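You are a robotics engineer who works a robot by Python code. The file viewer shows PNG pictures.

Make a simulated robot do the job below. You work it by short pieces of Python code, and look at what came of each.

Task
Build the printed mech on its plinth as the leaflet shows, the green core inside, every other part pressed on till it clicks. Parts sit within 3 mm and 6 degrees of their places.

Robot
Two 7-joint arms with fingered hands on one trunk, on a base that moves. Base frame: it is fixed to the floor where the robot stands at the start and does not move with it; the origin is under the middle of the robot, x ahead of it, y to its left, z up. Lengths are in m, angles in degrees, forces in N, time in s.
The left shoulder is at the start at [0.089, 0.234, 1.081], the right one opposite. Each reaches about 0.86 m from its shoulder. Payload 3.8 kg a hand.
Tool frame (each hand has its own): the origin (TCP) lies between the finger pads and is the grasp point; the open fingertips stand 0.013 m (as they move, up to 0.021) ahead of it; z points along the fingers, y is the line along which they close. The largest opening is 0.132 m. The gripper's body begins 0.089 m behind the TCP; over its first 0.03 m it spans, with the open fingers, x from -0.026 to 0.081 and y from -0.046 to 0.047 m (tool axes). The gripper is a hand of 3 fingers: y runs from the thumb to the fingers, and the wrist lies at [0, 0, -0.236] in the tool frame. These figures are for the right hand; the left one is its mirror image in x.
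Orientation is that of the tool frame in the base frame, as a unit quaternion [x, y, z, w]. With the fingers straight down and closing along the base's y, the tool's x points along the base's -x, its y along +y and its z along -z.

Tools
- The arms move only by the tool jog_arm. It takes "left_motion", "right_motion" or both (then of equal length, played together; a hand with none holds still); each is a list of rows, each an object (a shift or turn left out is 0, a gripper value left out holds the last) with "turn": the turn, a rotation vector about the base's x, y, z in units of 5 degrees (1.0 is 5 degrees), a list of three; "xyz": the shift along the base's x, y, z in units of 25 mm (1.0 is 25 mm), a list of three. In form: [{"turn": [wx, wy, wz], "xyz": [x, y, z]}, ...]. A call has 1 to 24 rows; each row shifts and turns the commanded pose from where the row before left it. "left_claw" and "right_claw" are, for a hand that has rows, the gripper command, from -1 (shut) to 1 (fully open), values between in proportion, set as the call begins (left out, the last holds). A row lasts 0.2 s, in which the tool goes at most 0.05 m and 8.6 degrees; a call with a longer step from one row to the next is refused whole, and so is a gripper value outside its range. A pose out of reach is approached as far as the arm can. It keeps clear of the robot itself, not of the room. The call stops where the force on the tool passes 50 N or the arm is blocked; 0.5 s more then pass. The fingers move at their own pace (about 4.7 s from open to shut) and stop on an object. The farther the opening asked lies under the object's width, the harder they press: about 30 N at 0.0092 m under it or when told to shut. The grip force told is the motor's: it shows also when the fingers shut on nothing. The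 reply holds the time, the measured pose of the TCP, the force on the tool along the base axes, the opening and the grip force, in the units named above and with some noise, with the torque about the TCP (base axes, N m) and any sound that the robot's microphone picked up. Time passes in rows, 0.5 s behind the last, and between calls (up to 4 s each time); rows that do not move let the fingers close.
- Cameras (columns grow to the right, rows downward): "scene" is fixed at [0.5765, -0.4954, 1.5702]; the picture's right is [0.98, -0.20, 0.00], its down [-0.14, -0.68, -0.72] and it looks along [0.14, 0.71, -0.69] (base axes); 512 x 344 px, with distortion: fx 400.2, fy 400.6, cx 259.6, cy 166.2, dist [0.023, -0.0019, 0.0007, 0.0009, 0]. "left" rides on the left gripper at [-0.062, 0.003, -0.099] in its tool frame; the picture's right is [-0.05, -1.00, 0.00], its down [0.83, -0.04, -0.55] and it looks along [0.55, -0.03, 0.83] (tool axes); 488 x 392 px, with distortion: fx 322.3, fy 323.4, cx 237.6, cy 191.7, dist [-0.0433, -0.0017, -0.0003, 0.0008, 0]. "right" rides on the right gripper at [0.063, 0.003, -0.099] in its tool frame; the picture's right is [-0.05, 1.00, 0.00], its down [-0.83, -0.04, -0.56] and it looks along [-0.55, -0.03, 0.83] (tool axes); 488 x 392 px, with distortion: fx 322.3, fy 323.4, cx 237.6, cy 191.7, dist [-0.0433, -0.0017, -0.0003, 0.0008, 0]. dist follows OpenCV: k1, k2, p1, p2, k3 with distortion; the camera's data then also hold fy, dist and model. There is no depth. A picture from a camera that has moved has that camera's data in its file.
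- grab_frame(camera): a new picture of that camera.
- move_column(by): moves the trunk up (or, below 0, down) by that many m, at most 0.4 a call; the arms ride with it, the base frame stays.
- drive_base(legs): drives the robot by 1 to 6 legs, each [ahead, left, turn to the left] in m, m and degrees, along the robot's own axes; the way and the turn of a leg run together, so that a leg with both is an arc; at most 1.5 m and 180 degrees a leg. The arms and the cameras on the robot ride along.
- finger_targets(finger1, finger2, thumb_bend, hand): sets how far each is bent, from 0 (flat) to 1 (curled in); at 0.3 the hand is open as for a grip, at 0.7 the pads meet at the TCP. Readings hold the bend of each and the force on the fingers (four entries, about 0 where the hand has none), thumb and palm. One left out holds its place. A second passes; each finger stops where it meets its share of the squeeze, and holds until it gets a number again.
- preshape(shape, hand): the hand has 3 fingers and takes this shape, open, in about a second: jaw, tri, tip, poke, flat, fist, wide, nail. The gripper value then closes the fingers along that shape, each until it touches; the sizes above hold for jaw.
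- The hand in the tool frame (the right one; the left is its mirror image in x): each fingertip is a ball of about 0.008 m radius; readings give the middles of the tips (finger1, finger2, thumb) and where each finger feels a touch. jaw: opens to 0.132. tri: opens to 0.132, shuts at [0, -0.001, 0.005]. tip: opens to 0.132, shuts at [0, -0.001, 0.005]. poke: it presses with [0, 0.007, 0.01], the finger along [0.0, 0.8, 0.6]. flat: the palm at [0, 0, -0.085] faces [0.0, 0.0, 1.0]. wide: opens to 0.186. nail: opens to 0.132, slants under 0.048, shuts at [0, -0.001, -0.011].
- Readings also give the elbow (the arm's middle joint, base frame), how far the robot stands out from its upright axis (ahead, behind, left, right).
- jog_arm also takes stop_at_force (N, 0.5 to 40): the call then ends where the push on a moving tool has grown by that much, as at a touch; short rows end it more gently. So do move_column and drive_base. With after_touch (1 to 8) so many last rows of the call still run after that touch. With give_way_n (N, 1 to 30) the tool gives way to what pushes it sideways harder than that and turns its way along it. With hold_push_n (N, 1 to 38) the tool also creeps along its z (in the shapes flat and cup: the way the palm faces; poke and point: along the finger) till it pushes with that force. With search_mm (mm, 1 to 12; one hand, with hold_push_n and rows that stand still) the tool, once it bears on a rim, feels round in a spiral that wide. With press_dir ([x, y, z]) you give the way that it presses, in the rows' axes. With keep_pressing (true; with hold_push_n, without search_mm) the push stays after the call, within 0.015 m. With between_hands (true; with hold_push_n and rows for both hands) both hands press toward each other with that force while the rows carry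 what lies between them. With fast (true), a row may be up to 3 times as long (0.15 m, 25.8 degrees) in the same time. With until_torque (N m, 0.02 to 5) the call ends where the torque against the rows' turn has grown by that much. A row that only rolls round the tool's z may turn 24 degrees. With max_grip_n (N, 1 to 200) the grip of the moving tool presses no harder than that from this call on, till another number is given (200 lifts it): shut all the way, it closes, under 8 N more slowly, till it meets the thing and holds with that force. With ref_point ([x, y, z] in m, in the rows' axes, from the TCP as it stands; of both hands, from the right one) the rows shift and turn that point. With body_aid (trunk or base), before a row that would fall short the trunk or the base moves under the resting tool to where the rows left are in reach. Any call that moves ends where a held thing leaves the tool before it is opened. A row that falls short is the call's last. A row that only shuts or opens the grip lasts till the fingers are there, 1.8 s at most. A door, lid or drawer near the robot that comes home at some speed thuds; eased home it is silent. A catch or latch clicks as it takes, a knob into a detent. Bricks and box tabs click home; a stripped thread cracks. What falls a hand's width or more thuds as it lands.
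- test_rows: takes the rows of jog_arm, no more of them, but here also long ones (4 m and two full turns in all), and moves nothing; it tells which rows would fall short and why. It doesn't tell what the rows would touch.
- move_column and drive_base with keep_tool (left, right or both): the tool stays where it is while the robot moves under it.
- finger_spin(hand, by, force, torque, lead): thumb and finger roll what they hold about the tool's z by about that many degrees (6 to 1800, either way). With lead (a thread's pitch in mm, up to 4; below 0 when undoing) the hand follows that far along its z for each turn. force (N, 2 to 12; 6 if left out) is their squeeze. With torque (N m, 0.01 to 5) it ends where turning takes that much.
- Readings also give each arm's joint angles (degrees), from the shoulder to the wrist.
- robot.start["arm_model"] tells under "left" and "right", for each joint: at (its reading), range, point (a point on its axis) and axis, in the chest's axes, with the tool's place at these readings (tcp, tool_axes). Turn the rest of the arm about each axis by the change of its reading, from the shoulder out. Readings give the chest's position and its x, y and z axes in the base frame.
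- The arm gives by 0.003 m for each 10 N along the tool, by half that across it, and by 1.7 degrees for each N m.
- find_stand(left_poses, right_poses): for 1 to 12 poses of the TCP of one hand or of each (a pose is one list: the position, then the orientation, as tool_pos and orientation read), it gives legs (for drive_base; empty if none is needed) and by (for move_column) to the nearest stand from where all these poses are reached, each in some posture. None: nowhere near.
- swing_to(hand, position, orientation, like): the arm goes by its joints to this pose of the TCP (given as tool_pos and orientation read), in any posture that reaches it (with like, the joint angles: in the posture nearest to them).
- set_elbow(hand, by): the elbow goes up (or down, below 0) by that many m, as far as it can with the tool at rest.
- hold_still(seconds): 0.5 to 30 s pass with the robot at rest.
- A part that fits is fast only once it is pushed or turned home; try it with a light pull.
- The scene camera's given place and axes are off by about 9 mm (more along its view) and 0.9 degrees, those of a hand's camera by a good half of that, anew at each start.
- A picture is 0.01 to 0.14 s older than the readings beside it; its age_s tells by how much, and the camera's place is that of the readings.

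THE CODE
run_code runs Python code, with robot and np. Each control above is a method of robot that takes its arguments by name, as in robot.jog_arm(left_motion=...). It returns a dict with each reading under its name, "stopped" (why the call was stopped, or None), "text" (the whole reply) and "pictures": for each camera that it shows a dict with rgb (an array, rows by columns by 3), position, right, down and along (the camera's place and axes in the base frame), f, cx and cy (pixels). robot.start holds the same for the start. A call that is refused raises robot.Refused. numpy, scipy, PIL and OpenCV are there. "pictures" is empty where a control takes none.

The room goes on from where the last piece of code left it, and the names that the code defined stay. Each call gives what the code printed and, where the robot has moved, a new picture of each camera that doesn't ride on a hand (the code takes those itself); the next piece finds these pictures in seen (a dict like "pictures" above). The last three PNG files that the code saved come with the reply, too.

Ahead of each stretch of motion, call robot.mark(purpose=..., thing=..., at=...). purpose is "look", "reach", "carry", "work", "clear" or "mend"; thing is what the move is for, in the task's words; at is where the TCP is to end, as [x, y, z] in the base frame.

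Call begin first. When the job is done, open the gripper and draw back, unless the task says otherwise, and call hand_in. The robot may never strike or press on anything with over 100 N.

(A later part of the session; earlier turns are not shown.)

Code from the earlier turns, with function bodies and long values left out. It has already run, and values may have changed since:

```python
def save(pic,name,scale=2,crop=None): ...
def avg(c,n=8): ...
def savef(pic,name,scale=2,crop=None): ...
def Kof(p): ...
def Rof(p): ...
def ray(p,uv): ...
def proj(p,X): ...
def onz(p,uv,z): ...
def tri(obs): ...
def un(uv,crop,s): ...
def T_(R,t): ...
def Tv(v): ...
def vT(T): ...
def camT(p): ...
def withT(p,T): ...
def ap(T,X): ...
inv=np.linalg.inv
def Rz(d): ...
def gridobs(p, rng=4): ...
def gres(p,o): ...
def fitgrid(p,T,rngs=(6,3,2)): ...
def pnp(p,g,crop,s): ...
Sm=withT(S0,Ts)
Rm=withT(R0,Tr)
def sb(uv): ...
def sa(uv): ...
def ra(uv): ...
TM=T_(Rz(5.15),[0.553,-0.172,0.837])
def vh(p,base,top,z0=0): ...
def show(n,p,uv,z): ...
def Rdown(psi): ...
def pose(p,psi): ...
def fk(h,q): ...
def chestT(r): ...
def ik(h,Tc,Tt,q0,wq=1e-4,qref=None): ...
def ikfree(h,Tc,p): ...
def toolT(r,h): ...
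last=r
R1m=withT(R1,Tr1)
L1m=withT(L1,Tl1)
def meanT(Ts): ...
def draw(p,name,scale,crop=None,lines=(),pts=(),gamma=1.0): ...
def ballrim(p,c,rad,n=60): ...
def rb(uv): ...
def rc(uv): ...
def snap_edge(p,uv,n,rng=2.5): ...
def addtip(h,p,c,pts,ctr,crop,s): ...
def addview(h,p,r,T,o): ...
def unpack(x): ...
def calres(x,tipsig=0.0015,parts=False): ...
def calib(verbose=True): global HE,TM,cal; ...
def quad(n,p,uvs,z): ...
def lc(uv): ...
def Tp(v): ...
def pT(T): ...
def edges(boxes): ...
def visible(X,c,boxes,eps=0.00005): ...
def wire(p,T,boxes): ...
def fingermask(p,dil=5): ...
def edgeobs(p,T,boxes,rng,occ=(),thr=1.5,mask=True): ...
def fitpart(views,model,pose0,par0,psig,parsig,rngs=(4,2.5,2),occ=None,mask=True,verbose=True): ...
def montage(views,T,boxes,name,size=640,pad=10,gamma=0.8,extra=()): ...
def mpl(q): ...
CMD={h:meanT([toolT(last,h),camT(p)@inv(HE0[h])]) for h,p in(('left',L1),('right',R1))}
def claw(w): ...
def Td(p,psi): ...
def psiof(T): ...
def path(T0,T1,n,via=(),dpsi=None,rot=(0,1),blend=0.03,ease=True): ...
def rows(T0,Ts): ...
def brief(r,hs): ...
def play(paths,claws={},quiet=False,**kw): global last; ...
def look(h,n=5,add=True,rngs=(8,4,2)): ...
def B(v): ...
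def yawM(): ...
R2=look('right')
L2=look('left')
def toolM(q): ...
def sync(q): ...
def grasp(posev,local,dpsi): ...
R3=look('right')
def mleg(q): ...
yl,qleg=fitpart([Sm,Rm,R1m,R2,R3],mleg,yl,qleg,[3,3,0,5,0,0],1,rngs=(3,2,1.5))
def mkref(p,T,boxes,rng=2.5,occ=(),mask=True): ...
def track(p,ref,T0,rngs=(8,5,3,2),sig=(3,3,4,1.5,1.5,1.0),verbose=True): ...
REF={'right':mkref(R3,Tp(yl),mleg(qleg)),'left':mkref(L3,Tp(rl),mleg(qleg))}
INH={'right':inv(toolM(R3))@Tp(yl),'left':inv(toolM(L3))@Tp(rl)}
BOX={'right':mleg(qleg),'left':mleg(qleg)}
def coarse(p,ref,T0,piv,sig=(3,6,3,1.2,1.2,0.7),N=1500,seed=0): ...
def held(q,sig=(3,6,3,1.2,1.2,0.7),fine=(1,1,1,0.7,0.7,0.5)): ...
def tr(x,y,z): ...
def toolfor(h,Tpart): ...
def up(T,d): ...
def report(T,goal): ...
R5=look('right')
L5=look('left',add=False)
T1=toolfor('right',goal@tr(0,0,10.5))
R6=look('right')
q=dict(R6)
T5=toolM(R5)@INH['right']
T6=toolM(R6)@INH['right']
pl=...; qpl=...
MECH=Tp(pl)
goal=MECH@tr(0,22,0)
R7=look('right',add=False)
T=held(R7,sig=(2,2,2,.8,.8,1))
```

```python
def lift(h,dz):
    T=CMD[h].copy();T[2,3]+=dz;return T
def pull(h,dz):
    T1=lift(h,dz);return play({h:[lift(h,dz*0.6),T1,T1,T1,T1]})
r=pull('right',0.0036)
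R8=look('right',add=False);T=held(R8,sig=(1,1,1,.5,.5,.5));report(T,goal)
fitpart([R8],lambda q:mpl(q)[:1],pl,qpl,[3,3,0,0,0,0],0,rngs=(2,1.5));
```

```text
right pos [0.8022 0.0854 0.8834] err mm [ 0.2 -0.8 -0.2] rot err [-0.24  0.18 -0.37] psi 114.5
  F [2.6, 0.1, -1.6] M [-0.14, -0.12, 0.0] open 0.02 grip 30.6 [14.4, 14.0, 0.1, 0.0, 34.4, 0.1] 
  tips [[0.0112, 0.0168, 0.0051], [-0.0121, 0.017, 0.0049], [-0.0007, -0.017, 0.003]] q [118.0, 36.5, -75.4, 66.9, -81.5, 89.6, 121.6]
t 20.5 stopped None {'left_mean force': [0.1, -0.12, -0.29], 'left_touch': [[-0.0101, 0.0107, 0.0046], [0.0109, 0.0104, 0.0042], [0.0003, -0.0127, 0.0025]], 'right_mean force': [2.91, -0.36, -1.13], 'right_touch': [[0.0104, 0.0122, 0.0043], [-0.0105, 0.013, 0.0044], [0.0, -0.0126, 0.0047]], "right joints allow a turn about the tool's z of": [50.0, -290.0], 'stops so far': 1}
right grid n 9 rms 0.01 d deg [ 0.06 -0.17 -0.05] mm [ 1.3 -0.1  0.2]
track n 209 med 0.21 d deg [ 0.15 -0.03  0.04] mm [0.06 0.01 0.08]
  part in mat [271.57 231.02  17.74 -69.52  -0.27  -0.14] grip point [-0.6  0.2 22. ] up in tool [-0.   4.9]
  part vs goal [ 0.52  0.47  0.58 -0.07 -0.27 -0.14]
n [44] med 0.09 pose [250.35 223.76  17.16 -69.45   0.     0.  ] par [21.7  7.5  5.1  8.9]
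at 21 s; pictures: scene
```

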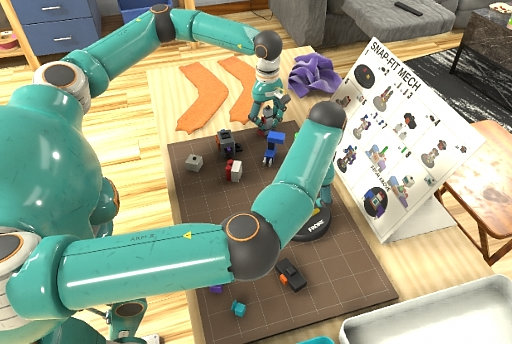

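```python
def mpel(q):
    a,b,h,px,py,ph,bx,by,b0,b1=q
    return [(-a,a,-b,b,0,h),(-px,px,-py,py,h,ph),(a,bx,-by,by,b0,b1)]
pv,qpel=fitpart([Sm,Rm,R1m,R2],mpel,[176.1,81.6,0,198.9,0,0],[14.5,33,16,6,6.5,24,19.5,9,1,15],[3,3,0,5,0,0],1.5,rngs=(2.5,2,1.5))
montage([Rm,R2,R3],Tp(pv),mpel(qpel),'c.png',size=500,gamma=0.6)
pl[2]=17.8;qpl[0]=22;qpl[3]=8.3;MECH=Tp(pl)
robot.mark(purpose='clear',thing='yellow leg',at=up(CMD['right'],0.085).tolist())
play({'right':[CMD['right']]},{'right':claw(0.05)},quiet=True)
goal=MECH@tr(0,-22,0)
Tr_=grasp(pv,[0,0,65],-90);Tl_=toolfor('left',goal@tr(0,0,22))
pr=path(CMD['right'],Tr_,15,via=[up(CMD['right'],0.105),up(Tr_,0.07)],rot=(0.3,0.9));pr+=[pr[-1]]*7
pL=path(CMD['left'],Tl_,22,via=[up(CMD['left'],0.115),up(Tl_,0.07)],rot=(0.15,0.72))
for a,b in zip(pr,pL): print(np.round(ap(inv(TM),a[:3,3])*1000),np.round(ap(inv(TM),b[:3,3])*1000),round(psiof(b)),round(np.linalg.norm(a[:3,3]-b[:3,3]),3))
print(robot.test_rows(right_motion=rows(CMD['right'],pr),left_motion=rows(CMD['left'],pL))['text'])
brief(last,['right'])
R9=look('right');yl2,_=fitpart([R9],mleg,pT(MECH@tr(0,22,0)),qleg,[3,3,1,5,1,1],0,rngs=(3,2,1.5))
```

```text
n [43, 61, 87, 135] med 0.28 pose [175.85  81.38   0.   197.75   0.     0.  ] par [14.8 33.6 16.6  7.   7.7 25.3 19.4  8.7 -0.4 15. ]
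[271. 231.  56.] [268. 541.  37.] 25 0.311
[271. 231.  72.] [268. 541.  50.] 25 0.311
[271. 231.  93.] [268. 541.  67.] 25 0.311
[271. 231. 117.] [268. 541.  87.] 29 0.312
[269. 228. 141.] [268. 541. 110.] 35 0.315
[258. 211. 148.] [268. 538. 132.] 42 0.328
[241. 185. 146.] [266. 521. 142.] 50 0.337
[224. 158. 143.] [262. 493. 142.] 58 0.337
[208. 132. 140.] [259. 463. 142.] 66 0.335
[192. 107. 137.] [255. 432. 141.] 74 0.332
[179.  88. 130.] [251. 401. 141.] 83 0.322
[176.  82. 112.] [248. 370. 140.] 91 0.298
[176.  82.  91.] [244. 339. 139.] 98 0.271
[176.  82.  75.] [240. 309. 139.] 105 0.245
[176.  82.  65.] [237. 281. 138.] 112 0.221
[176.  82.  65.] [234. 254. 138.] 116 0.195
[176.  82.  65.] [231. 230. 136.] 116 0.173
[176.  82.  65.] [229. 218. 124.] 116 0.158
[176.  82.  65.] [229. 216. 106.] 116 0.151
[176.  82.  65.] [229. 216.  90.] 116 0.147
[176.  82.  65.] [229. 216.  76.] 116 0.145
[176.  82.  65.] [229. 216.  67.] 116 0.145
every row is in reach
left fingertips at the last pose, as now bent (base frame): [[0.766, 0.088, 0.903], [0.744, 0.077, 0.903], [0.77, 0.052, 0.903]]
right fingertips at the last pose, as now bent (base frame): [[0.697, -0.046, 0.898], [0.719, -0.037, 0.898], [0.734, -0.103, 0.899]]
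right pos [0.8009 0.0857 0.8834] err mm [-1.1 -0.5 -0.2] rot err [-0.04  0.34 -0.25] psi 114.6
  F [0.1, 0.0, 0.4] M [0.0, 0.01, -0.03] open 0.0502 grip 0.0 [0.1, 0.1, 0.1, 0.1, 0.0, 0.0] 
  tips [[0.0122, 0.0332, 0.0046], [-0.012, 0.0324, 0.0051], [0.0, -0.0336, 0.0041]] q [117.9, 36.5, -75.2, 66.7, -81.3, 89.7, 121.4]
t 21.9 stopped None {'left_mean force': [0.13, 0.11, 0.04], 'left_touch': [[-0.012, 0.0108, 0.0044], [0.0103, 0.0116, 0.0037], [-0.0001, -0.0128, 0.0024]], 'right_mean force': [1.12, -0.21, -0.29], "right joints allow a turn about the tool's z of": [50.0, -290.0], 'stops so far': 1}
right grid n 9 rms 0.03 d deg [ 0.16  0.1  -0.  ] mm [0.1 1.2 0.3]
n [255] med 0.28 pose [271.42 231.25  17.91 -69.36  -0.07   0.02] par [18.1 18.1 13.9 12.1 12.1 11.1 45.8 10.9 10.  58.9 76.9  4.5 85.3 26.4 16.9  7.  35.5 53.  19.9]
at 22 s; pictures: scene, c.png
```

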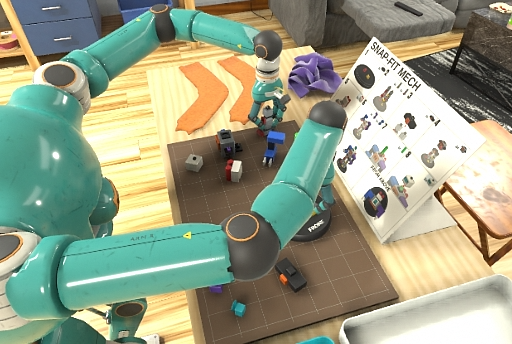

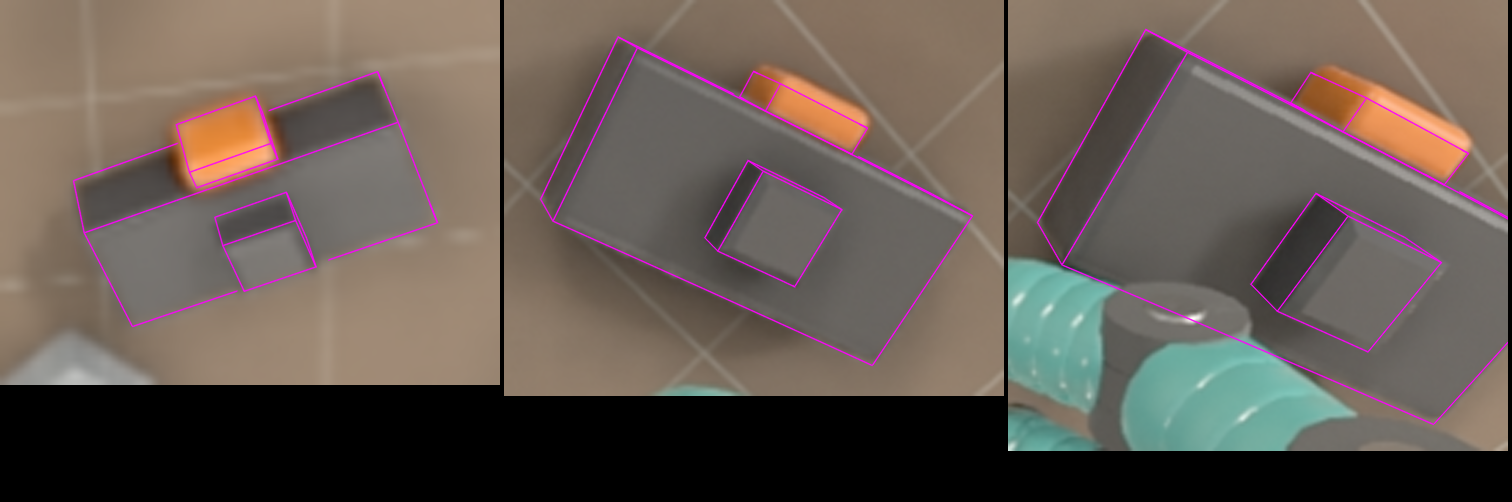

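```python
robot.mark(purpose='carry',thing='red leg',at=toolfor('left',goal)[:3,3].tolist())
play({'right':pr,'left':pL},{'right':claw(0.088)})
R10=look('right');L6=look('left');calib();T=held(L6,sig=(1.5,2,1.5,.6,.6,.6));report(T,goal)
YL=MECH@tr(0,22,0)
draw(L6,'a.png',2.5,lines=wire(L6,T,BOX['left'])+wire(L6,YL,mleg(qleg)))
draw(R10,'b.png',2.5,lines=wire(R10,Tp(pv),mpel(qpel)))
```

```text
right pos [ 0.7217 -0.0734  0.9041] err mm [ 1.4 -2.2  1.1] rot err [ 0.09  0.14 -0.31] psi 112.6
  F [0.4, -0.2, 0.3] M [-0.02, 0.04, -0.02] open 0.0842 grip 0.0 [0.0, 0.0, 0.0, 0.1, 0.1, 0.0] 
  tips [[0.0118, 0.0519, 0.0045], [-0.0118, 0.052, 0.0048], [0.0001, -0.0531, 0.0037]] q [113.5, 67.4, -73.8, 103.5, -80.5, 90.8, 129.2]
left pos [0.7617 0.0676 0.9058] err mm [0.3 0.  0.5] rot err [-0.14 -0.2   0.04] psi 116.4
  F [-0.6, -0.3, 0.2] M [0.03, 0.04, 0.02] open 0.0216 grip 29.9 [13.1, 13.5, 0.1, 0.0, 26.4, 0.0] 
  tips [[-0.0118, 0.0158, 0.0057], [0.0125, 0.0156, 0.0051], [-0.0001, -0.0179, 0.0026]] q [124.0, 28.0, -78.1, 66.2, -81.1, 95.3, 1.6]
t 26.7 stopped None {'left_touch': [[-0.0107, 0.011, 0.0039], [0.0102, 0.0103, 0.0034], [0.0, -0.0133, 0.0017]], "left joints allow a turn about the tool's z of": [170.0, -170.0], "right joints allow a turn about the tool's z of": [40.0, -300.0], 'stops so far': 1}
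right grid n 50 rms 0.1 d deg [ 0.09 -0.02 -0.03] mm [ 0.5 -0.8  0.5]
left grid n 23 rms 0.04 d deg [ 0.1  -0.07  0.1 ] mm [0.2 0.5 0.4]
TM [ 0.5529 -0.1684  0.838 ] 5.174016856008546 sd [0.0005 0.0005 0.0013] sc 0.9998 rad 0.0083
left [-0.067   0.0017 -0.1003] [0.405  0.2223 0.0604] sd [0.0004 0.0008 0.0011]
right [ 0.064   0.0067 -0.1031] [ 0.3854 -0.0915 -0.0871] sd [0.0005 0.0008 0.0012]
views [1.8, 1.0, 1.4, 1.3, 1.9, 0.7, 1.6, 1.2, 0.8, 1.9, 1.0] tips [1.2, 0.6, 1.2, 1.2, 0.5, 1.0]
track n 196 med 0.24 d deg [-0.15 -0.08  0.05] mm [0.18 0.09 0.15]
  part in mat [229.92 216.17  40.26 -69.35  -0.29   0.69] grip point [-1.3 -0.5 22.4] up in tool [-0.1  3.2]
  part vs goal [-0.19  0.25 22.46  0.1  -0.29  0.69]
at 27 s; pictures: scene, a.png, b.png
```

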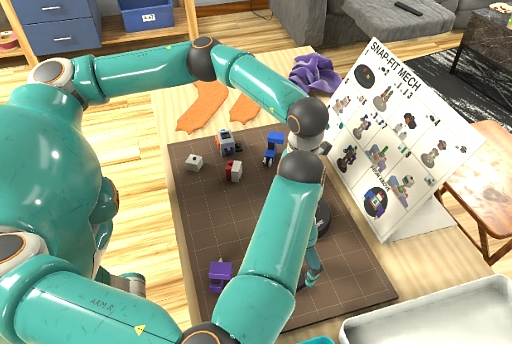

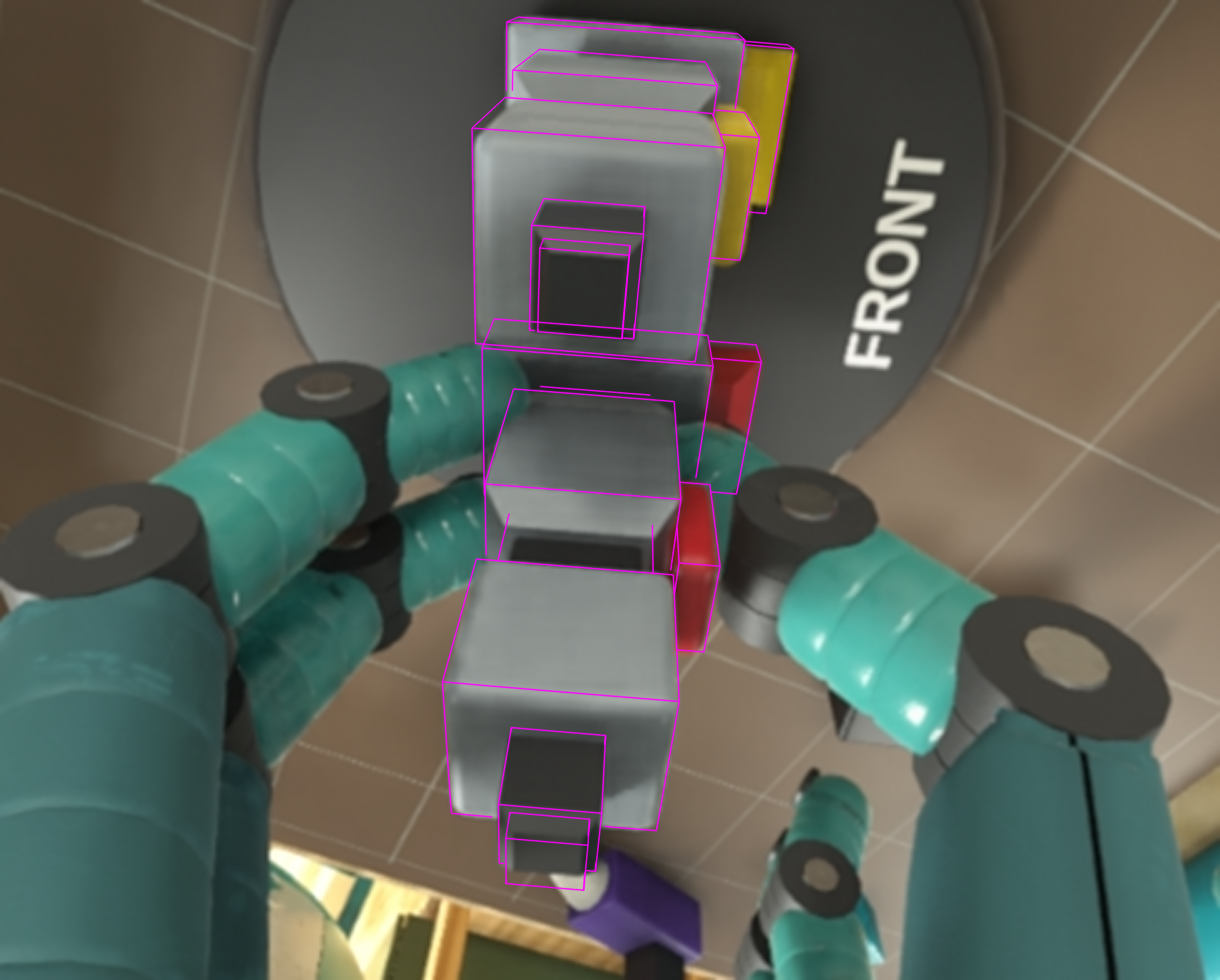

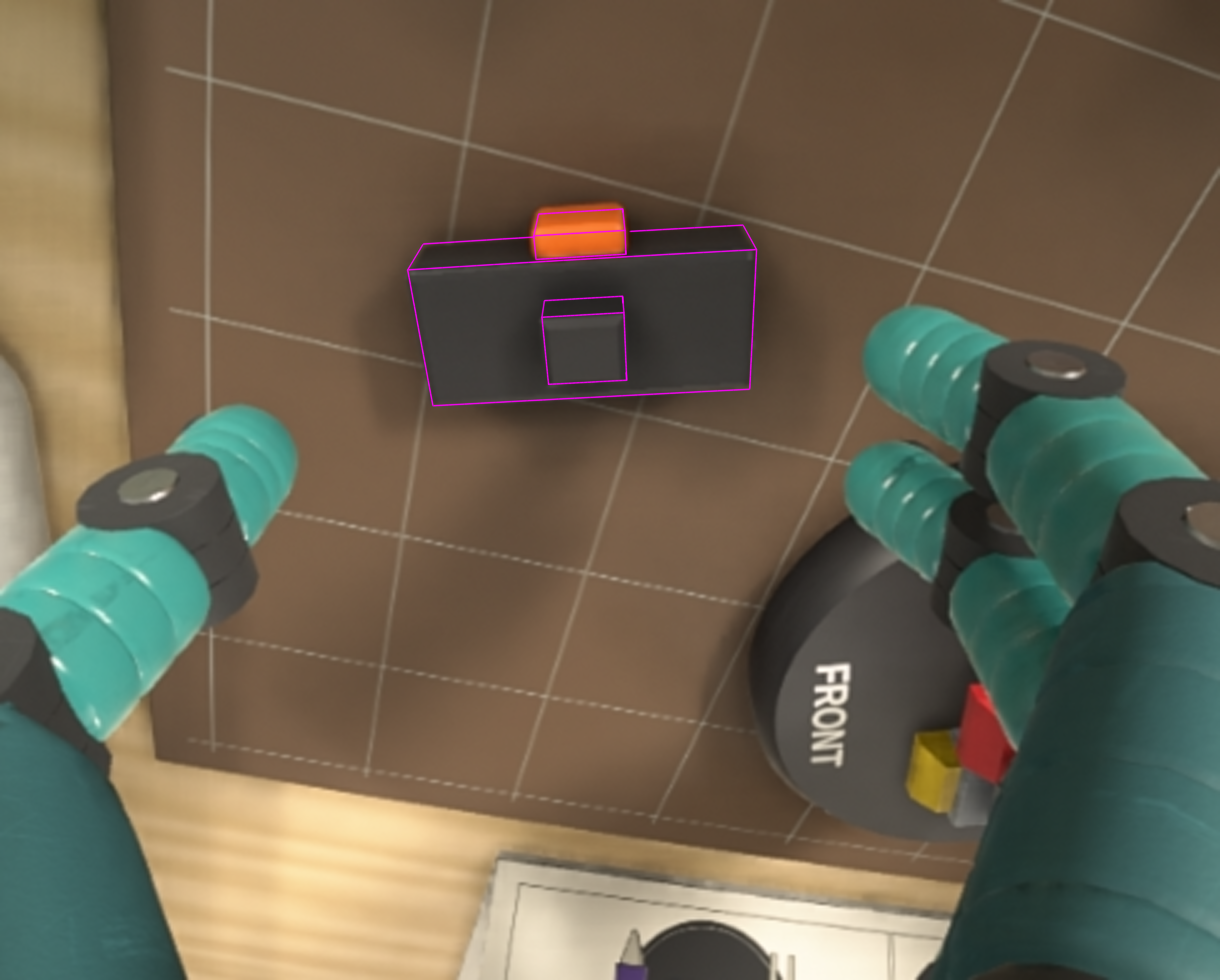

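```python
sync(L6)
robot.mark(purpose='work',thing='red leg',at=toolfor('left',goal)[:3,3].tolist())
r=play({'left':[toolfor('left',goal@tr(0,0,z)) for z in (19,15,12,10,8,6.5,5,3.5,2,0.5,-1,-2,-3)]},stop_at_force=12)
L7=look('left',add=False);print('rigid',np.round(pT(inv(goal)@toolM(L7)@INH['left']),2))
if 'snap' in str(r.get('heard')):
    pull('left',0.0045)
    L8=look('left',add=False);print('rigid',np.round(pT(inv(goal)@toolM(L8)@INH['left']),2))
draw(L7,'a.png',2.5,lines=wire(L7,goal,BOX['left'])+wire(L7,YL,mleg(qleg)))
```

```text
left pos [0.7608 0.0683 0.8834] err mm [-0.6  0.3  3.2] rot err [-0.13 -0.05 -0.04] psi 116.1
  F [0.2, -0.3, 5.2] M [-0.09, -0.04, 0.01] open 0.0229 grip 30.6 [14.8, 15.6, 0.1, 0.0, 29.2, 0.0] 
  tips [[-0.011, 0.0163, 0.004], [0.0118, 0.0159, 0.0036], [0.0003, -0.0192, 0.0033]] q [121.8, 28.4, -78.7, 68.2, -82.7, 92.6, 2.6]
t 29.7 stopped None {'left_touch': [[-0.0114, 0.0108, 0.0036], [0.0107, 0.011, 0.0045], [0.0005, -0.013, 0.0029]], "left joints allow a turn about the tool's z of": [170.0, -170.0], 'heard': 'snap', 'stops so far': 1}
left grid n 20 rms 0.03 d deg [-0.05  0.04 -0.08] mm [ 0.6 -0.1  0.5]
rigid [ 0.31 -0.17 -0.22  0.12 -0.06 -0.16]
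left pos [0.7607 0.0684 0.8839] err mm [-0.7  0.4 -0.8] rot err [-0.16  0.06  0.07] psi 116.2
  F [1.6, -1.0, -3.6] M [-0.06, -0.05, 0.02] open 0.0229 grip 30.2 [13.3, 13.9, 0.1, 0.1, 29.0, 0.0] 
  tips [[-0.011, 0.0163, 0.004], [0.0118, 0.0159, 0.0036], [0.0003, -0.0192, 0.0033]] q [121.9, 28.5, -78.7, 68.5, -82.6, 92.7, 2.8]
t 30.8 stopped None {'left_mean force': [2.27, -0.67, -3.95], 'left_touch': [[-0.0108, 0.012, 0.0033], [0.011, 0.0113, 0.0043], [0.0001, -0.0146, 0.0022]], 'right_mean force': [0.11, 0.11, -0.45], "left joints allow a turn about the tool's z of": [170.0, -170.0], 'stops so far': 1}
left grid n 20 rms 0.03 d deg [-0.02  0.04 -0.04] mm [ 0.5 -0.1  0.5]
rigid [ 0.08 -0.28  0.34  0.17 -0.13 -0.15]
at 31 s; pictures: scene, a.png
```

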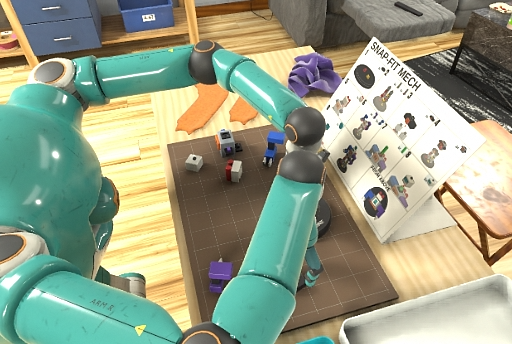

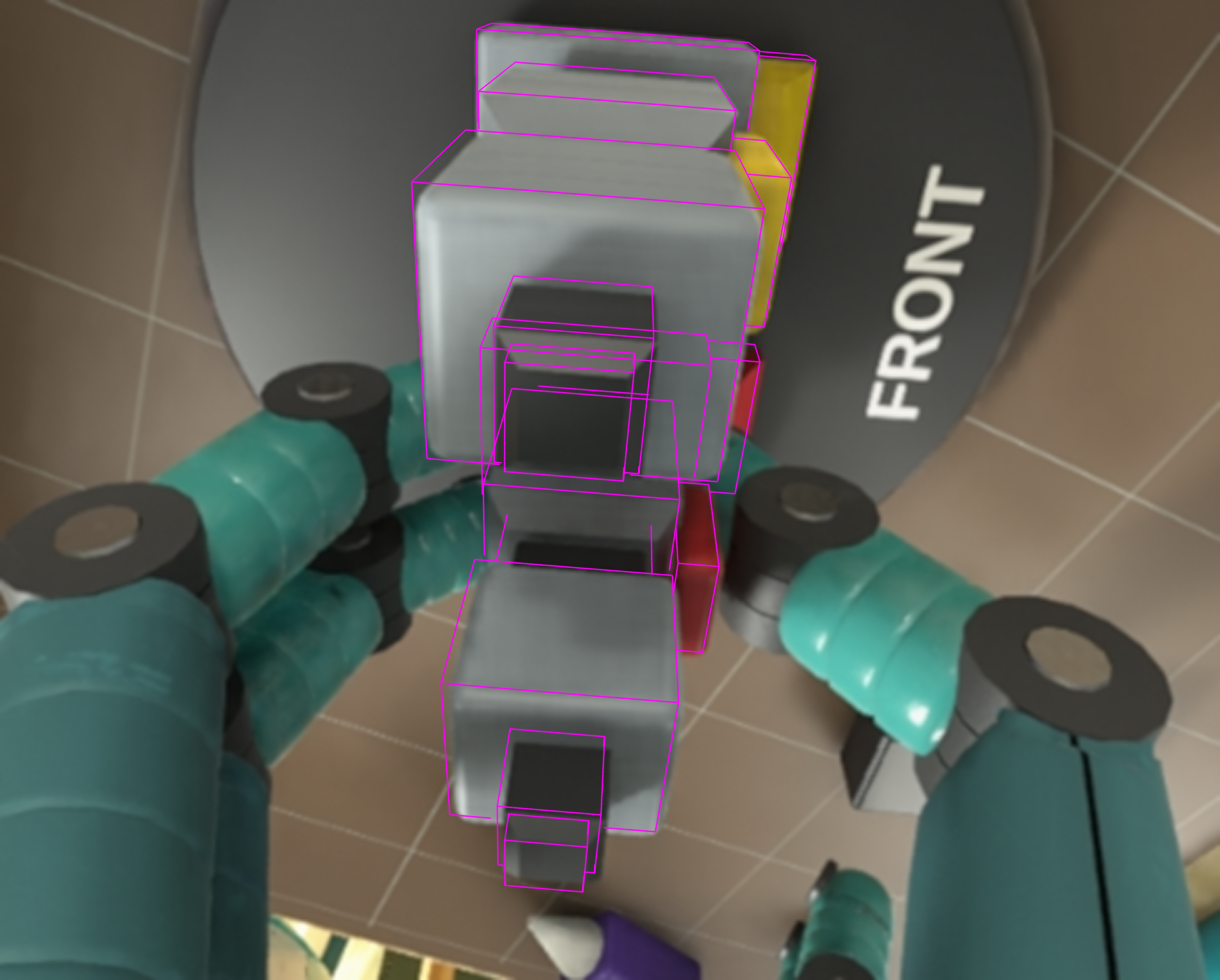

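```python
def mtor(q):
    a,b,h,cx,cy,c0,c1,sx,sy,s0,s1,py,pa,pb,ph,bx,by,b0,b1,kx,ka,kb,col=q
    return [(-a,a,-b,b,0,h),(a,cx,-cy,cy,c0,c1),(-sx,sx,b,sy,s0,s1),(-sx,sx,-sy,-b,s0,s1),(-pb,pb,py-pa,py+pa,s1,s1+ph),(-pa,pa,-py-pb,-py+pb,s1,s1+ph),(-bx,-a,-by,by,b0,b1),(-kx-kb,-kx+kb,-ka,ka,b1,b1+ph),(-col,col,-col,col,h,h+0.3)]
qtor=np.array([18,27,52,21.5,18.5,22,47,10,47,27,35,39,6,4,8,41,14.5,4,10,29,7,4,12.])
to,qtor=fitpart([Sm,L1m,L2],mtor,[139.3,494,0,179,0,0],qtor,[3,3,0,5,0,0],2,rngs=(3,2,1.5))
montage([Sm,L1m,L2],Tp(to),mtor(qtor),'a.png',size=560,gamma=0.55)
pv,qpel=fitpart([Sm,Rm,R1m,R2,R10],mpel,pv,qpel,[3,3,0,5,0,0],1.5,rngs=(2,1.5))
```

```text
n [54, 187, 201] med 0.27 pose [139.17 493.8    0.   178.64   0.     0.  ] par [17.7 26.8 52.8 18.6 18.3 22.1 46.8 10.5 47.8 26.4 33.5 39.2  5.9  3.3  7.6 40.2 13.8  3.  10.  30.5  7.   3.8 12. ]
n [44, 64, 88, 138, 122] med 0.24 pose [175.78  81.28   0.   198.02   0.     0.  ] par [14.9 33.6 16.9  6.9  7.8 25.6 19.3  9.  -0.5 15.3]
at 31 s; pictures: a.png
```

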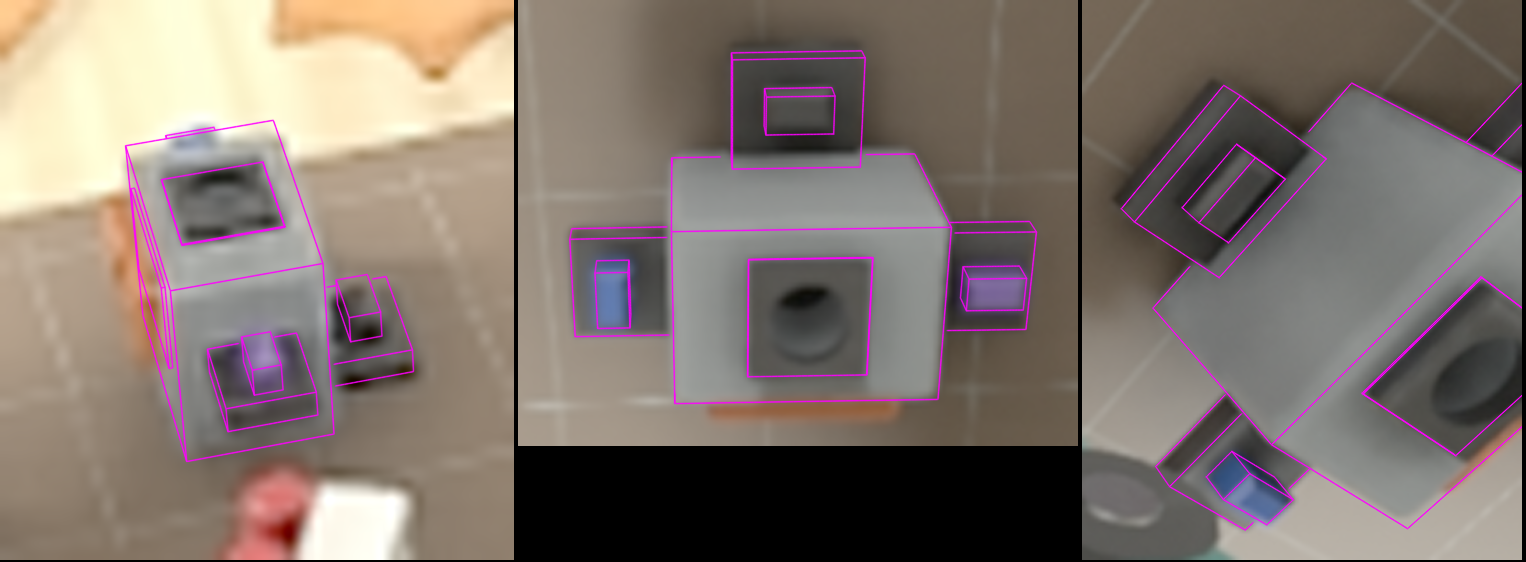

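```python
robot.mark(purpose='clear',thing='red leg',at=up(CMD['left'],0.085).tolist())
play({'left':[lift('left',-0.001)]},{'left':claw(0.05)},quiet=True)
L9=look('left');R11=look('right',add=False);sync(R11)
Tl_=grasp(to,[2.5,0,95],180);Tr_=grasp(pv,[0,0,15],-90)
pL=path(CMD['left'],Tl_,20,via=[up(CMD['left'],0.11),up(Tl_,0.04)],rot=(0.25,1.0))
pr=[CMD['right']]*12+path(CMD['right'],Tr_,8)
robot.mark(purpose='reach',thing='pelvis',at=Tr_[:3,3].tolist())
play({'right':pr,'left':pL},{'left':claw(0.064)})
R12=look('right');L10=look('left');calib(False)
def offtool(q,T0): print(q['h'],'off in tool (deg, mm)',np.round(vT(inv(T0)@TM@toolM(q))*np.r_[[57.3]*3,[1000]*3],2))
offtool(R12,Tr_)
qtor[3]=23;qtor[15:19]=[43,13.8,0,8]
to,qtor=fitpart([Sm,L1m,L2,L10],mtor,to,qtor,[3,3,0,5,0,0],1.5,rngs=(3,2,1.5))
draw(L10,'a.png',2.5,lines=wire(L10,Tp(to),mtor(qtor)),gamma=0.7)
draw(R12,'b.png',2.5,lines=wire(R12,Tp(pv),mpel(qpel)),gamma=0.7)
```

```text
left grid n 27 rms 0.05 d deg [ 0.04  0.07 -0.09] mm [0.4 1.6 1.4]
right grid n 50 rms 0.1 d deg [ 0.07 -0.03 -0.04] mm [ 0.4 -0.6  0.3]
right pos [ 0.7197 -0.071   0.8532] err mm [-0.8  0.2  0.2] rot err [ 0.07  0.25 -0.24] psi 113.0
  F [0.4, 0.2, 0.7] M [-0.02, 0.0, -0.02] open 0.0842 grip 0.1 [0.0, 0.0, 0.0, 0.0, 0.0, 0.1] 
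  tips [[0.0118, 0.0519, 0.0045], [-0.0118, 0.052, 0.0048], [0.0001, -0.0531, 0.0037]] q [108.9, 66.1, -75.7, 104.6, -85.0, 86.1, 129.7]
left pos [0.6452 0.337  0.9344] err mm [0.2 1.2 1.4] rot err [0.16 0.01 0.16] psi 4.0
  F [0.0, 0.2, 0.4] M [0.0, 0.01, -0.02] open 0.0634 grip 0.1 [0.0, 0.0, 0.0, 0.0, 0.0, 0.1] 
  tips [[-0.0116, 0.04, 0.005], [0.0121, 0.0397, 0.0056], [0.0008, -0.0414, 0.004]] q [106.6, 82.9, -60.9, 121.0, -75.8, 95.8, -111.0]
t 36.2 stopped None {"left joints allow a turn about the tool's z of": [60.0, -280.0], "right joints allow a turn about the tool's z of": [40.0, -300.0], 'stops so far': 1}
right grid n 31 rms 0.09 d deg [ 0.05  0.03 -0.09] mm [ 0.8  0.2 -0.1]
left grid n 25 rms 0.08 d deg [-0.17 -0.08 -0.06] mm [-1.  -0.7  0.5]
right off in tool (deg, mm) [-0.23  0.16  0.09 -0.69  1.2   0.07]
n [51, 194, 209, 270] med 0.27 pose [139.16 493.86   0.   178.58   0.     0.  ] par [18.7 26.8 52.8 23.5 19.3 22.1 46.8 10.2 47.9 26.  33.1 39.   6.2  3.6  8.  42.1 13.8  0.6  6.4 30.9  7.   4.2 12.1]
at 36 s; pictures: scene, a.png, b.png
```

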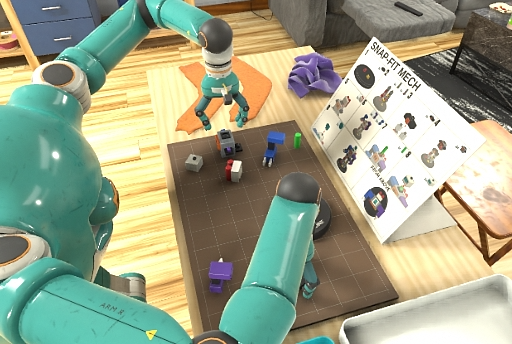

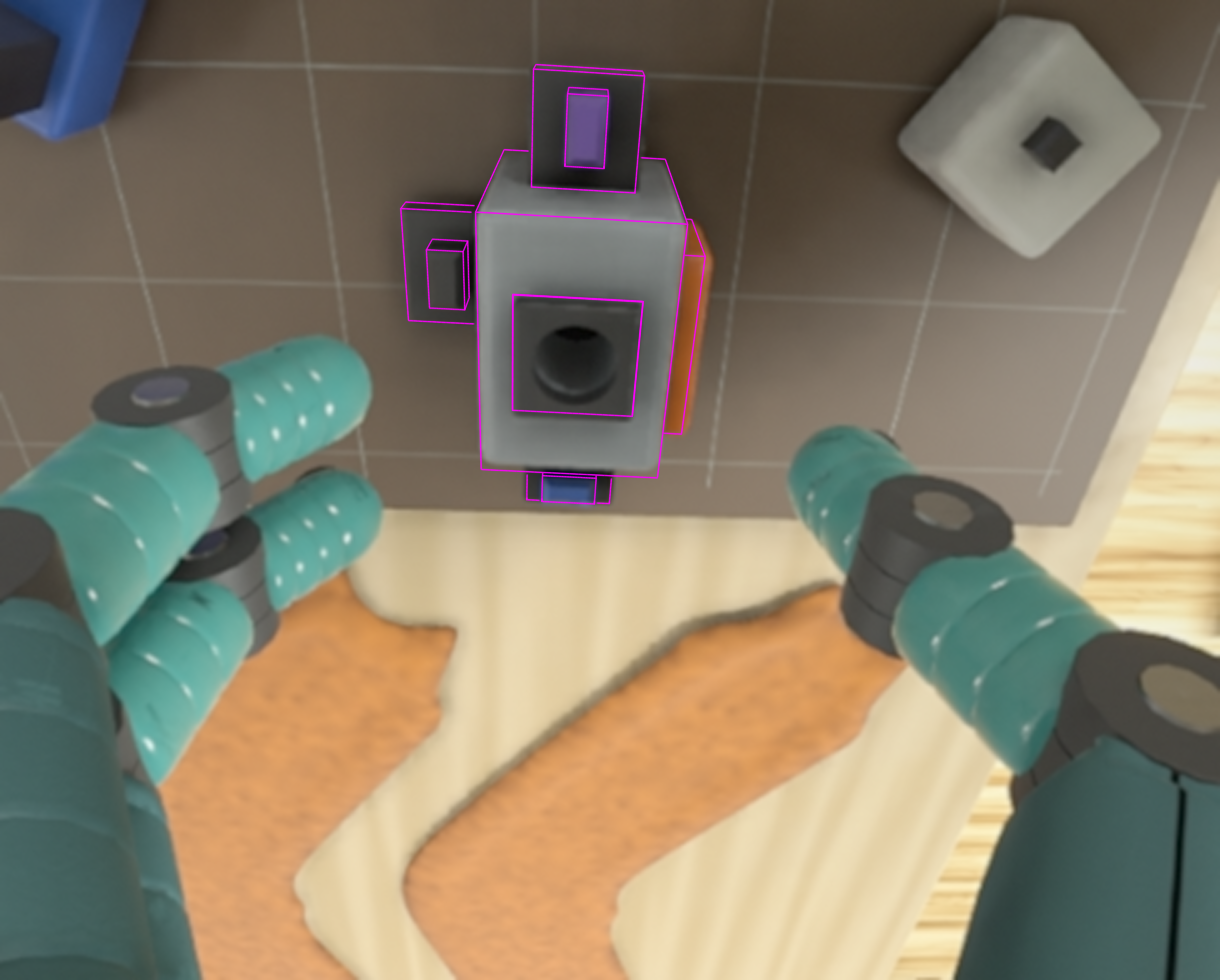

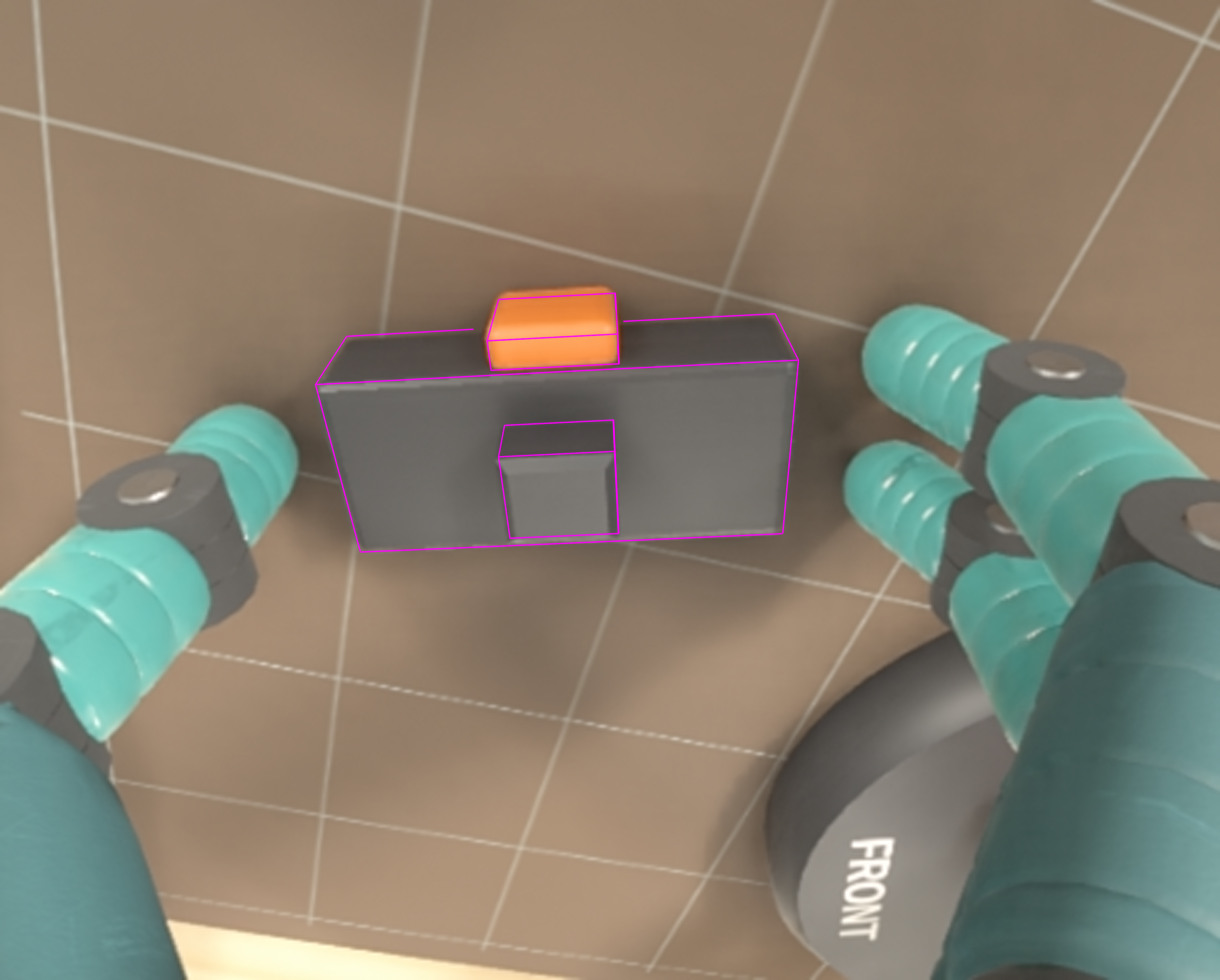

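```python
def setref(q,posev,boxes,**kw):
    h=q['h'];REF[h]=mkref(q,Tp(posev),boxes,**kw);INH[h]=inv(toolM(q))@Tp(posev);BOX[h]=boxes;print('ref pts',len(REF[h]['X']))
setref(R12,pv,mpel(qpel))
play({'right':[CMD['right']]},{'right':-1})
R13=look('right',add=False);T=held(R13,sig=(3,3,2,1,1.5,0.7))
draw(R13,'b.png',3,(80,80,400,280),lines=wire(R13,T,BOX['right']),gamma=0.7)
goal=MECH@tr(0,0,77)
if 0.06<last['right_opening']<0.07 and abs(pT(T)[4:]).max()<8:
    T1=toolfor('right',goal@tr(0,0,19))
    robot.mark(purpose='carry',thing='pelvis',at=toolfor('right',goal)[:3,3].tolist())
    a=CMD['right'][:3,3];b=T1[:3,3];mid=a+(b-a)*0.3;mid[2]=b[2]+0.012
    play({'right':path(CMD['right'],T1,18,via=[up(CMD['right'],0.04),mid,up(T1,0.014)],rot=(0.12,0.9))})
    R14=look('right');T=held(R14,sig=(2,2,1.5,.6,.6,.6));report(T,goal)
    RL=MECH@tr(0,-22,0)
    draw(R14,'a.png',2.5,lines=wire(R14,T,BOX['right'])+wire(R14,YL,mleg(qleg))+wire(R14,RL,mleg(qleg)),gamma=0.8)
```

```text
ref pts 173
right pos [ 0.7197 -0.0712  0.853 ] err mm [-0.8 -0.  -0. ] rot err [ 0.07  0.25 -0.24] psi 113.0
  F [0.9, 0.8, 0.3] M [0.01, 0.0, 0.03] open 0.0608 grip 30.1 [14.7, 15.0, 0.0, 0.0, 29.4, 0.0] 
  tips [[0.0122, 0.0386, 0.0056], [-0.0122, 0.0379, 0.0041], [0.0009, -0.042, 0.0034]] q [108.9, 66.1, -75.7, 104.6, -85.0, 86.1, 129.7]
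t 38.1 stopped None {'left_mean force': [-0.34, -0.03, -0.07], 'right_mean force': [-0.08, -0.12, -0.06], 'right_touch': [[0.0118, 0.0323, 0.0051], [-0.0118, 0.0332, 0.0055], [0.0002, -0.0349, 0.0041]], "right joints allow a turn about the tool's z of": [40.0, -300.0], 'stops so far': 1}
right grid n 35 rms 0.1 d deg [ 0.04  0.01 -0.08] mm [0.8 0.1 0. ]
track n 141 med 0.18 d deg [-0.68  0.25  0.41] mm [ 0.15 -0.31  0.38]
  part in mat [ 175.82   81.52    0.17 -162.01    0.22   -0.28] grip point [-0.4 -1.   9.7] up in tool [-0.1  0.4]
right pos [0.7802 0.0779 0.9653] err mm [-0.7  0.9 -1.1] rot err [-0.11 -0.32 -0.19] psi -154.5
  F [0.4, 0.6, -0.5] M [-0.01, 0.0, -0.03] open 0.0608 grip 29.4 [14.9, 15.1, 0.0, 0.1, 29.9, 0.0] 
  tips [[0.0122, 0.0386, 0.0056], [-0.0122, 0.0379, 0.0041], [-0.0005, -0.0397, 0.0041]] q [123.7, 38.2, -69.9, 71.1, -82.3, 100.8, 35.7]
t 42.1 stopped None {'right_touch': [[0.0128, 0.0333, 0.0043], [-0.0127, 0.0325, 0.0049], [0.0003, -0.0353, 0.0036]], "right joints allow a turn about the tool's z of": [140.0, -200.0], 'stops so far': 1}
right grid n 60 rms 0.09 d deg [ 0.02  0.13 -0.01] mm [-0.3  0.6  0.5]
track n 134 med 0.19 d deg [-0.18  0.1  -0.02] mm [ 0.04 -0.08  0.02]
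  part in mat [249.36 224.86 113.34 -69.56   0.19  -0.48] grip point [-0.4 -1.   9.7] up in tool [-0.3  0.5]
  part vs goal [-1.52 -0.5  18.54 -0.11  0.19 -0.48]
at 42 s; pictures: scene, b.png, a.png
```

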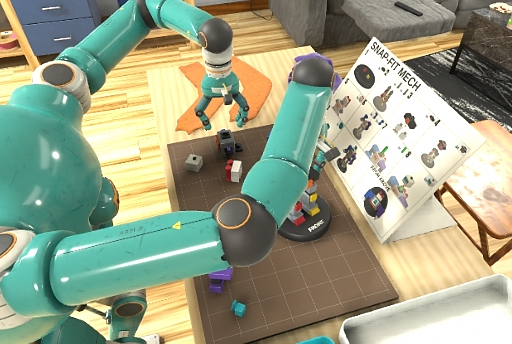

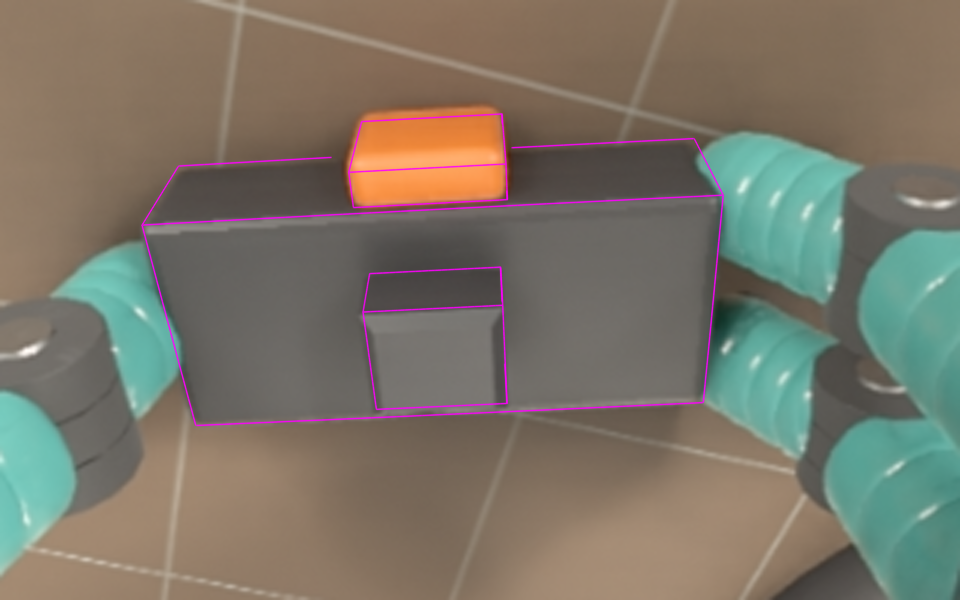

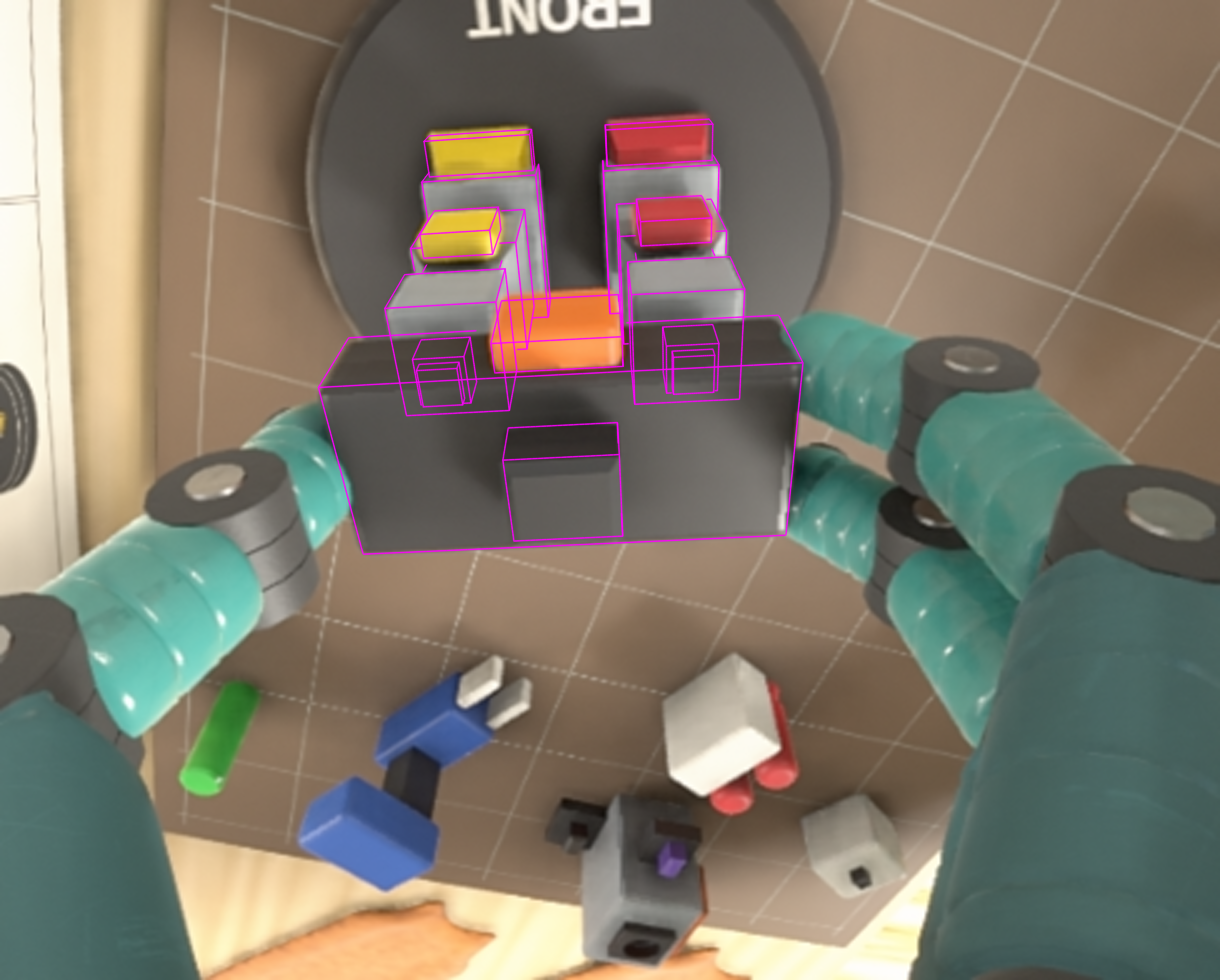

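```python
def softsync(q,k=0.8):
    h=q['h'];CMD[h]=CMD[h]@Tv(k*vT(inv(CMD[h])@TM@toolM(q)))
def zs(h,goal,Z): return [toolfor(h,goal@tr(0,0,z)) for z in Z]
softsync(R14)
robot.mark(purpose='work',thing='pelvis',at=toolfor('right',goal)[:3,3].tolist())
r=play({'right':zs('right',goal,(16,13,11,9.5,8,6.5,5))},stop_at_force=5)
R15=look('right',add=False);T=held(R15,sig=(1.5,1.5,1,.5,.5,.5));report(T,goal)
if not r['stopped'] and pT(inv(goal)@T)[2]<7:
    r=play({'right':zs('right',goal,(3.5,2,0.5,-1,-2,-3,-4,-5))},stop_at_force=20)
    R15=look('right',add=False);T=held(R15,sig=(1.5,1.5,1,.5,.5,.8));report(T,goal)
draw(R15,'a.png',3,(80,0,400,280),lines=wire(R15,T,BOX['right']),gamma=0.8)
```

```text
right pos [0.7811 0.0772 0.9515] err mm [ 0.2  0.1 -0.9] rot err [0.35 0.06 0.24] psi -154.0
  F [0.1, -0.6, -0.6] M [-0.01, 0.02, -0.02] open 0.0608 grip 30.2 [14.9, 15.1, 0.0, 0.1, 29.9, 0.0] 
  tips [[0.0122, 0.0386, 0.0056], [-0.0122, 0.0379, 0.0041], [-0.0005, -0.0397, 0.0041]] q [122.2, 38.5, -70.0, 71.7, -82.7, 99.5, 35.0]
t 43.8 stopped None {'right_touch': [[0.0121, 0.0335, 0.0049], [-0.0118, 0.0331, 0.0059], [0.0001, -0.0351, 0.0045]], "right joints allow a turn about the tool's z of": [140.0, -200.0], 'stops so far': 1}
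right grid n 53 rms 0.1 d deg [ 0.09 -0.04 -0.07] mm [-0.2  0.4 -0.1]
track n 137 med 0.18 d deg [-0.09  0.03  0.09] mm [ 0.03 -0.06 -0.04]
  part in mat [250.47 223.47  99.31 -69.     0.17   0.24] grip point [-0.4 -1.   9.7] up in tool [-0.3  0.6]
  part vs goal [0.18 0.06 4.51 0.45 0.17 0.24]
right pos [0.7814 0.077  0.9475] err mm [ 0.5 -0.   5.1] rot err [ 0.26 -0.17  0.44] psi -153.9
  F [0.1, -1.0, 8.5] M [-0.05, 0.05, -0.03] open 0.0608 grip 30.1 [16.1, 15.9, 0.1, 0.0, 32.0, 0.1] 
  tips [[0.0122, 0.0386, 0.0056], [-0.0122, 0.0379, 0.0041], [-0.0005, -0.0397, 0.0041]] q [121.7, 38.5, -70.1, 72.1, -83.0, 99.0, 35.1]
t 45.6 stopped None {'right_touch': [[0.0119, 0.0329, 0.0044], [-0.012, 0.0329, 0.0054], [0.0004, -0.0351, 0.0039]], "right joints allow a turn about the tool's z of": [140.0, -200.0], 'heard': 'snap', 'stops so far': 1}
right grid n 56 rms 0.09 d deg [-0.03 -0.01  0.01] mm [ 0.6  0.4 -0.2]
track n 141 med 0.22 d deg [-0.26 -0.08  0.03] mm [ 0.26 -0.14  0.32]
  part in mat [250.47 223.59  95.57 -69.08   0.1   -0.4 ] grip point [-0.5 -1.1  9.1] up in tool [-1.   0.4]
  part vs goal [ 0.06  0.1   0.77  0.37  0.1  -0.4 ]
at 46 s; pictures: scene, a.png
```

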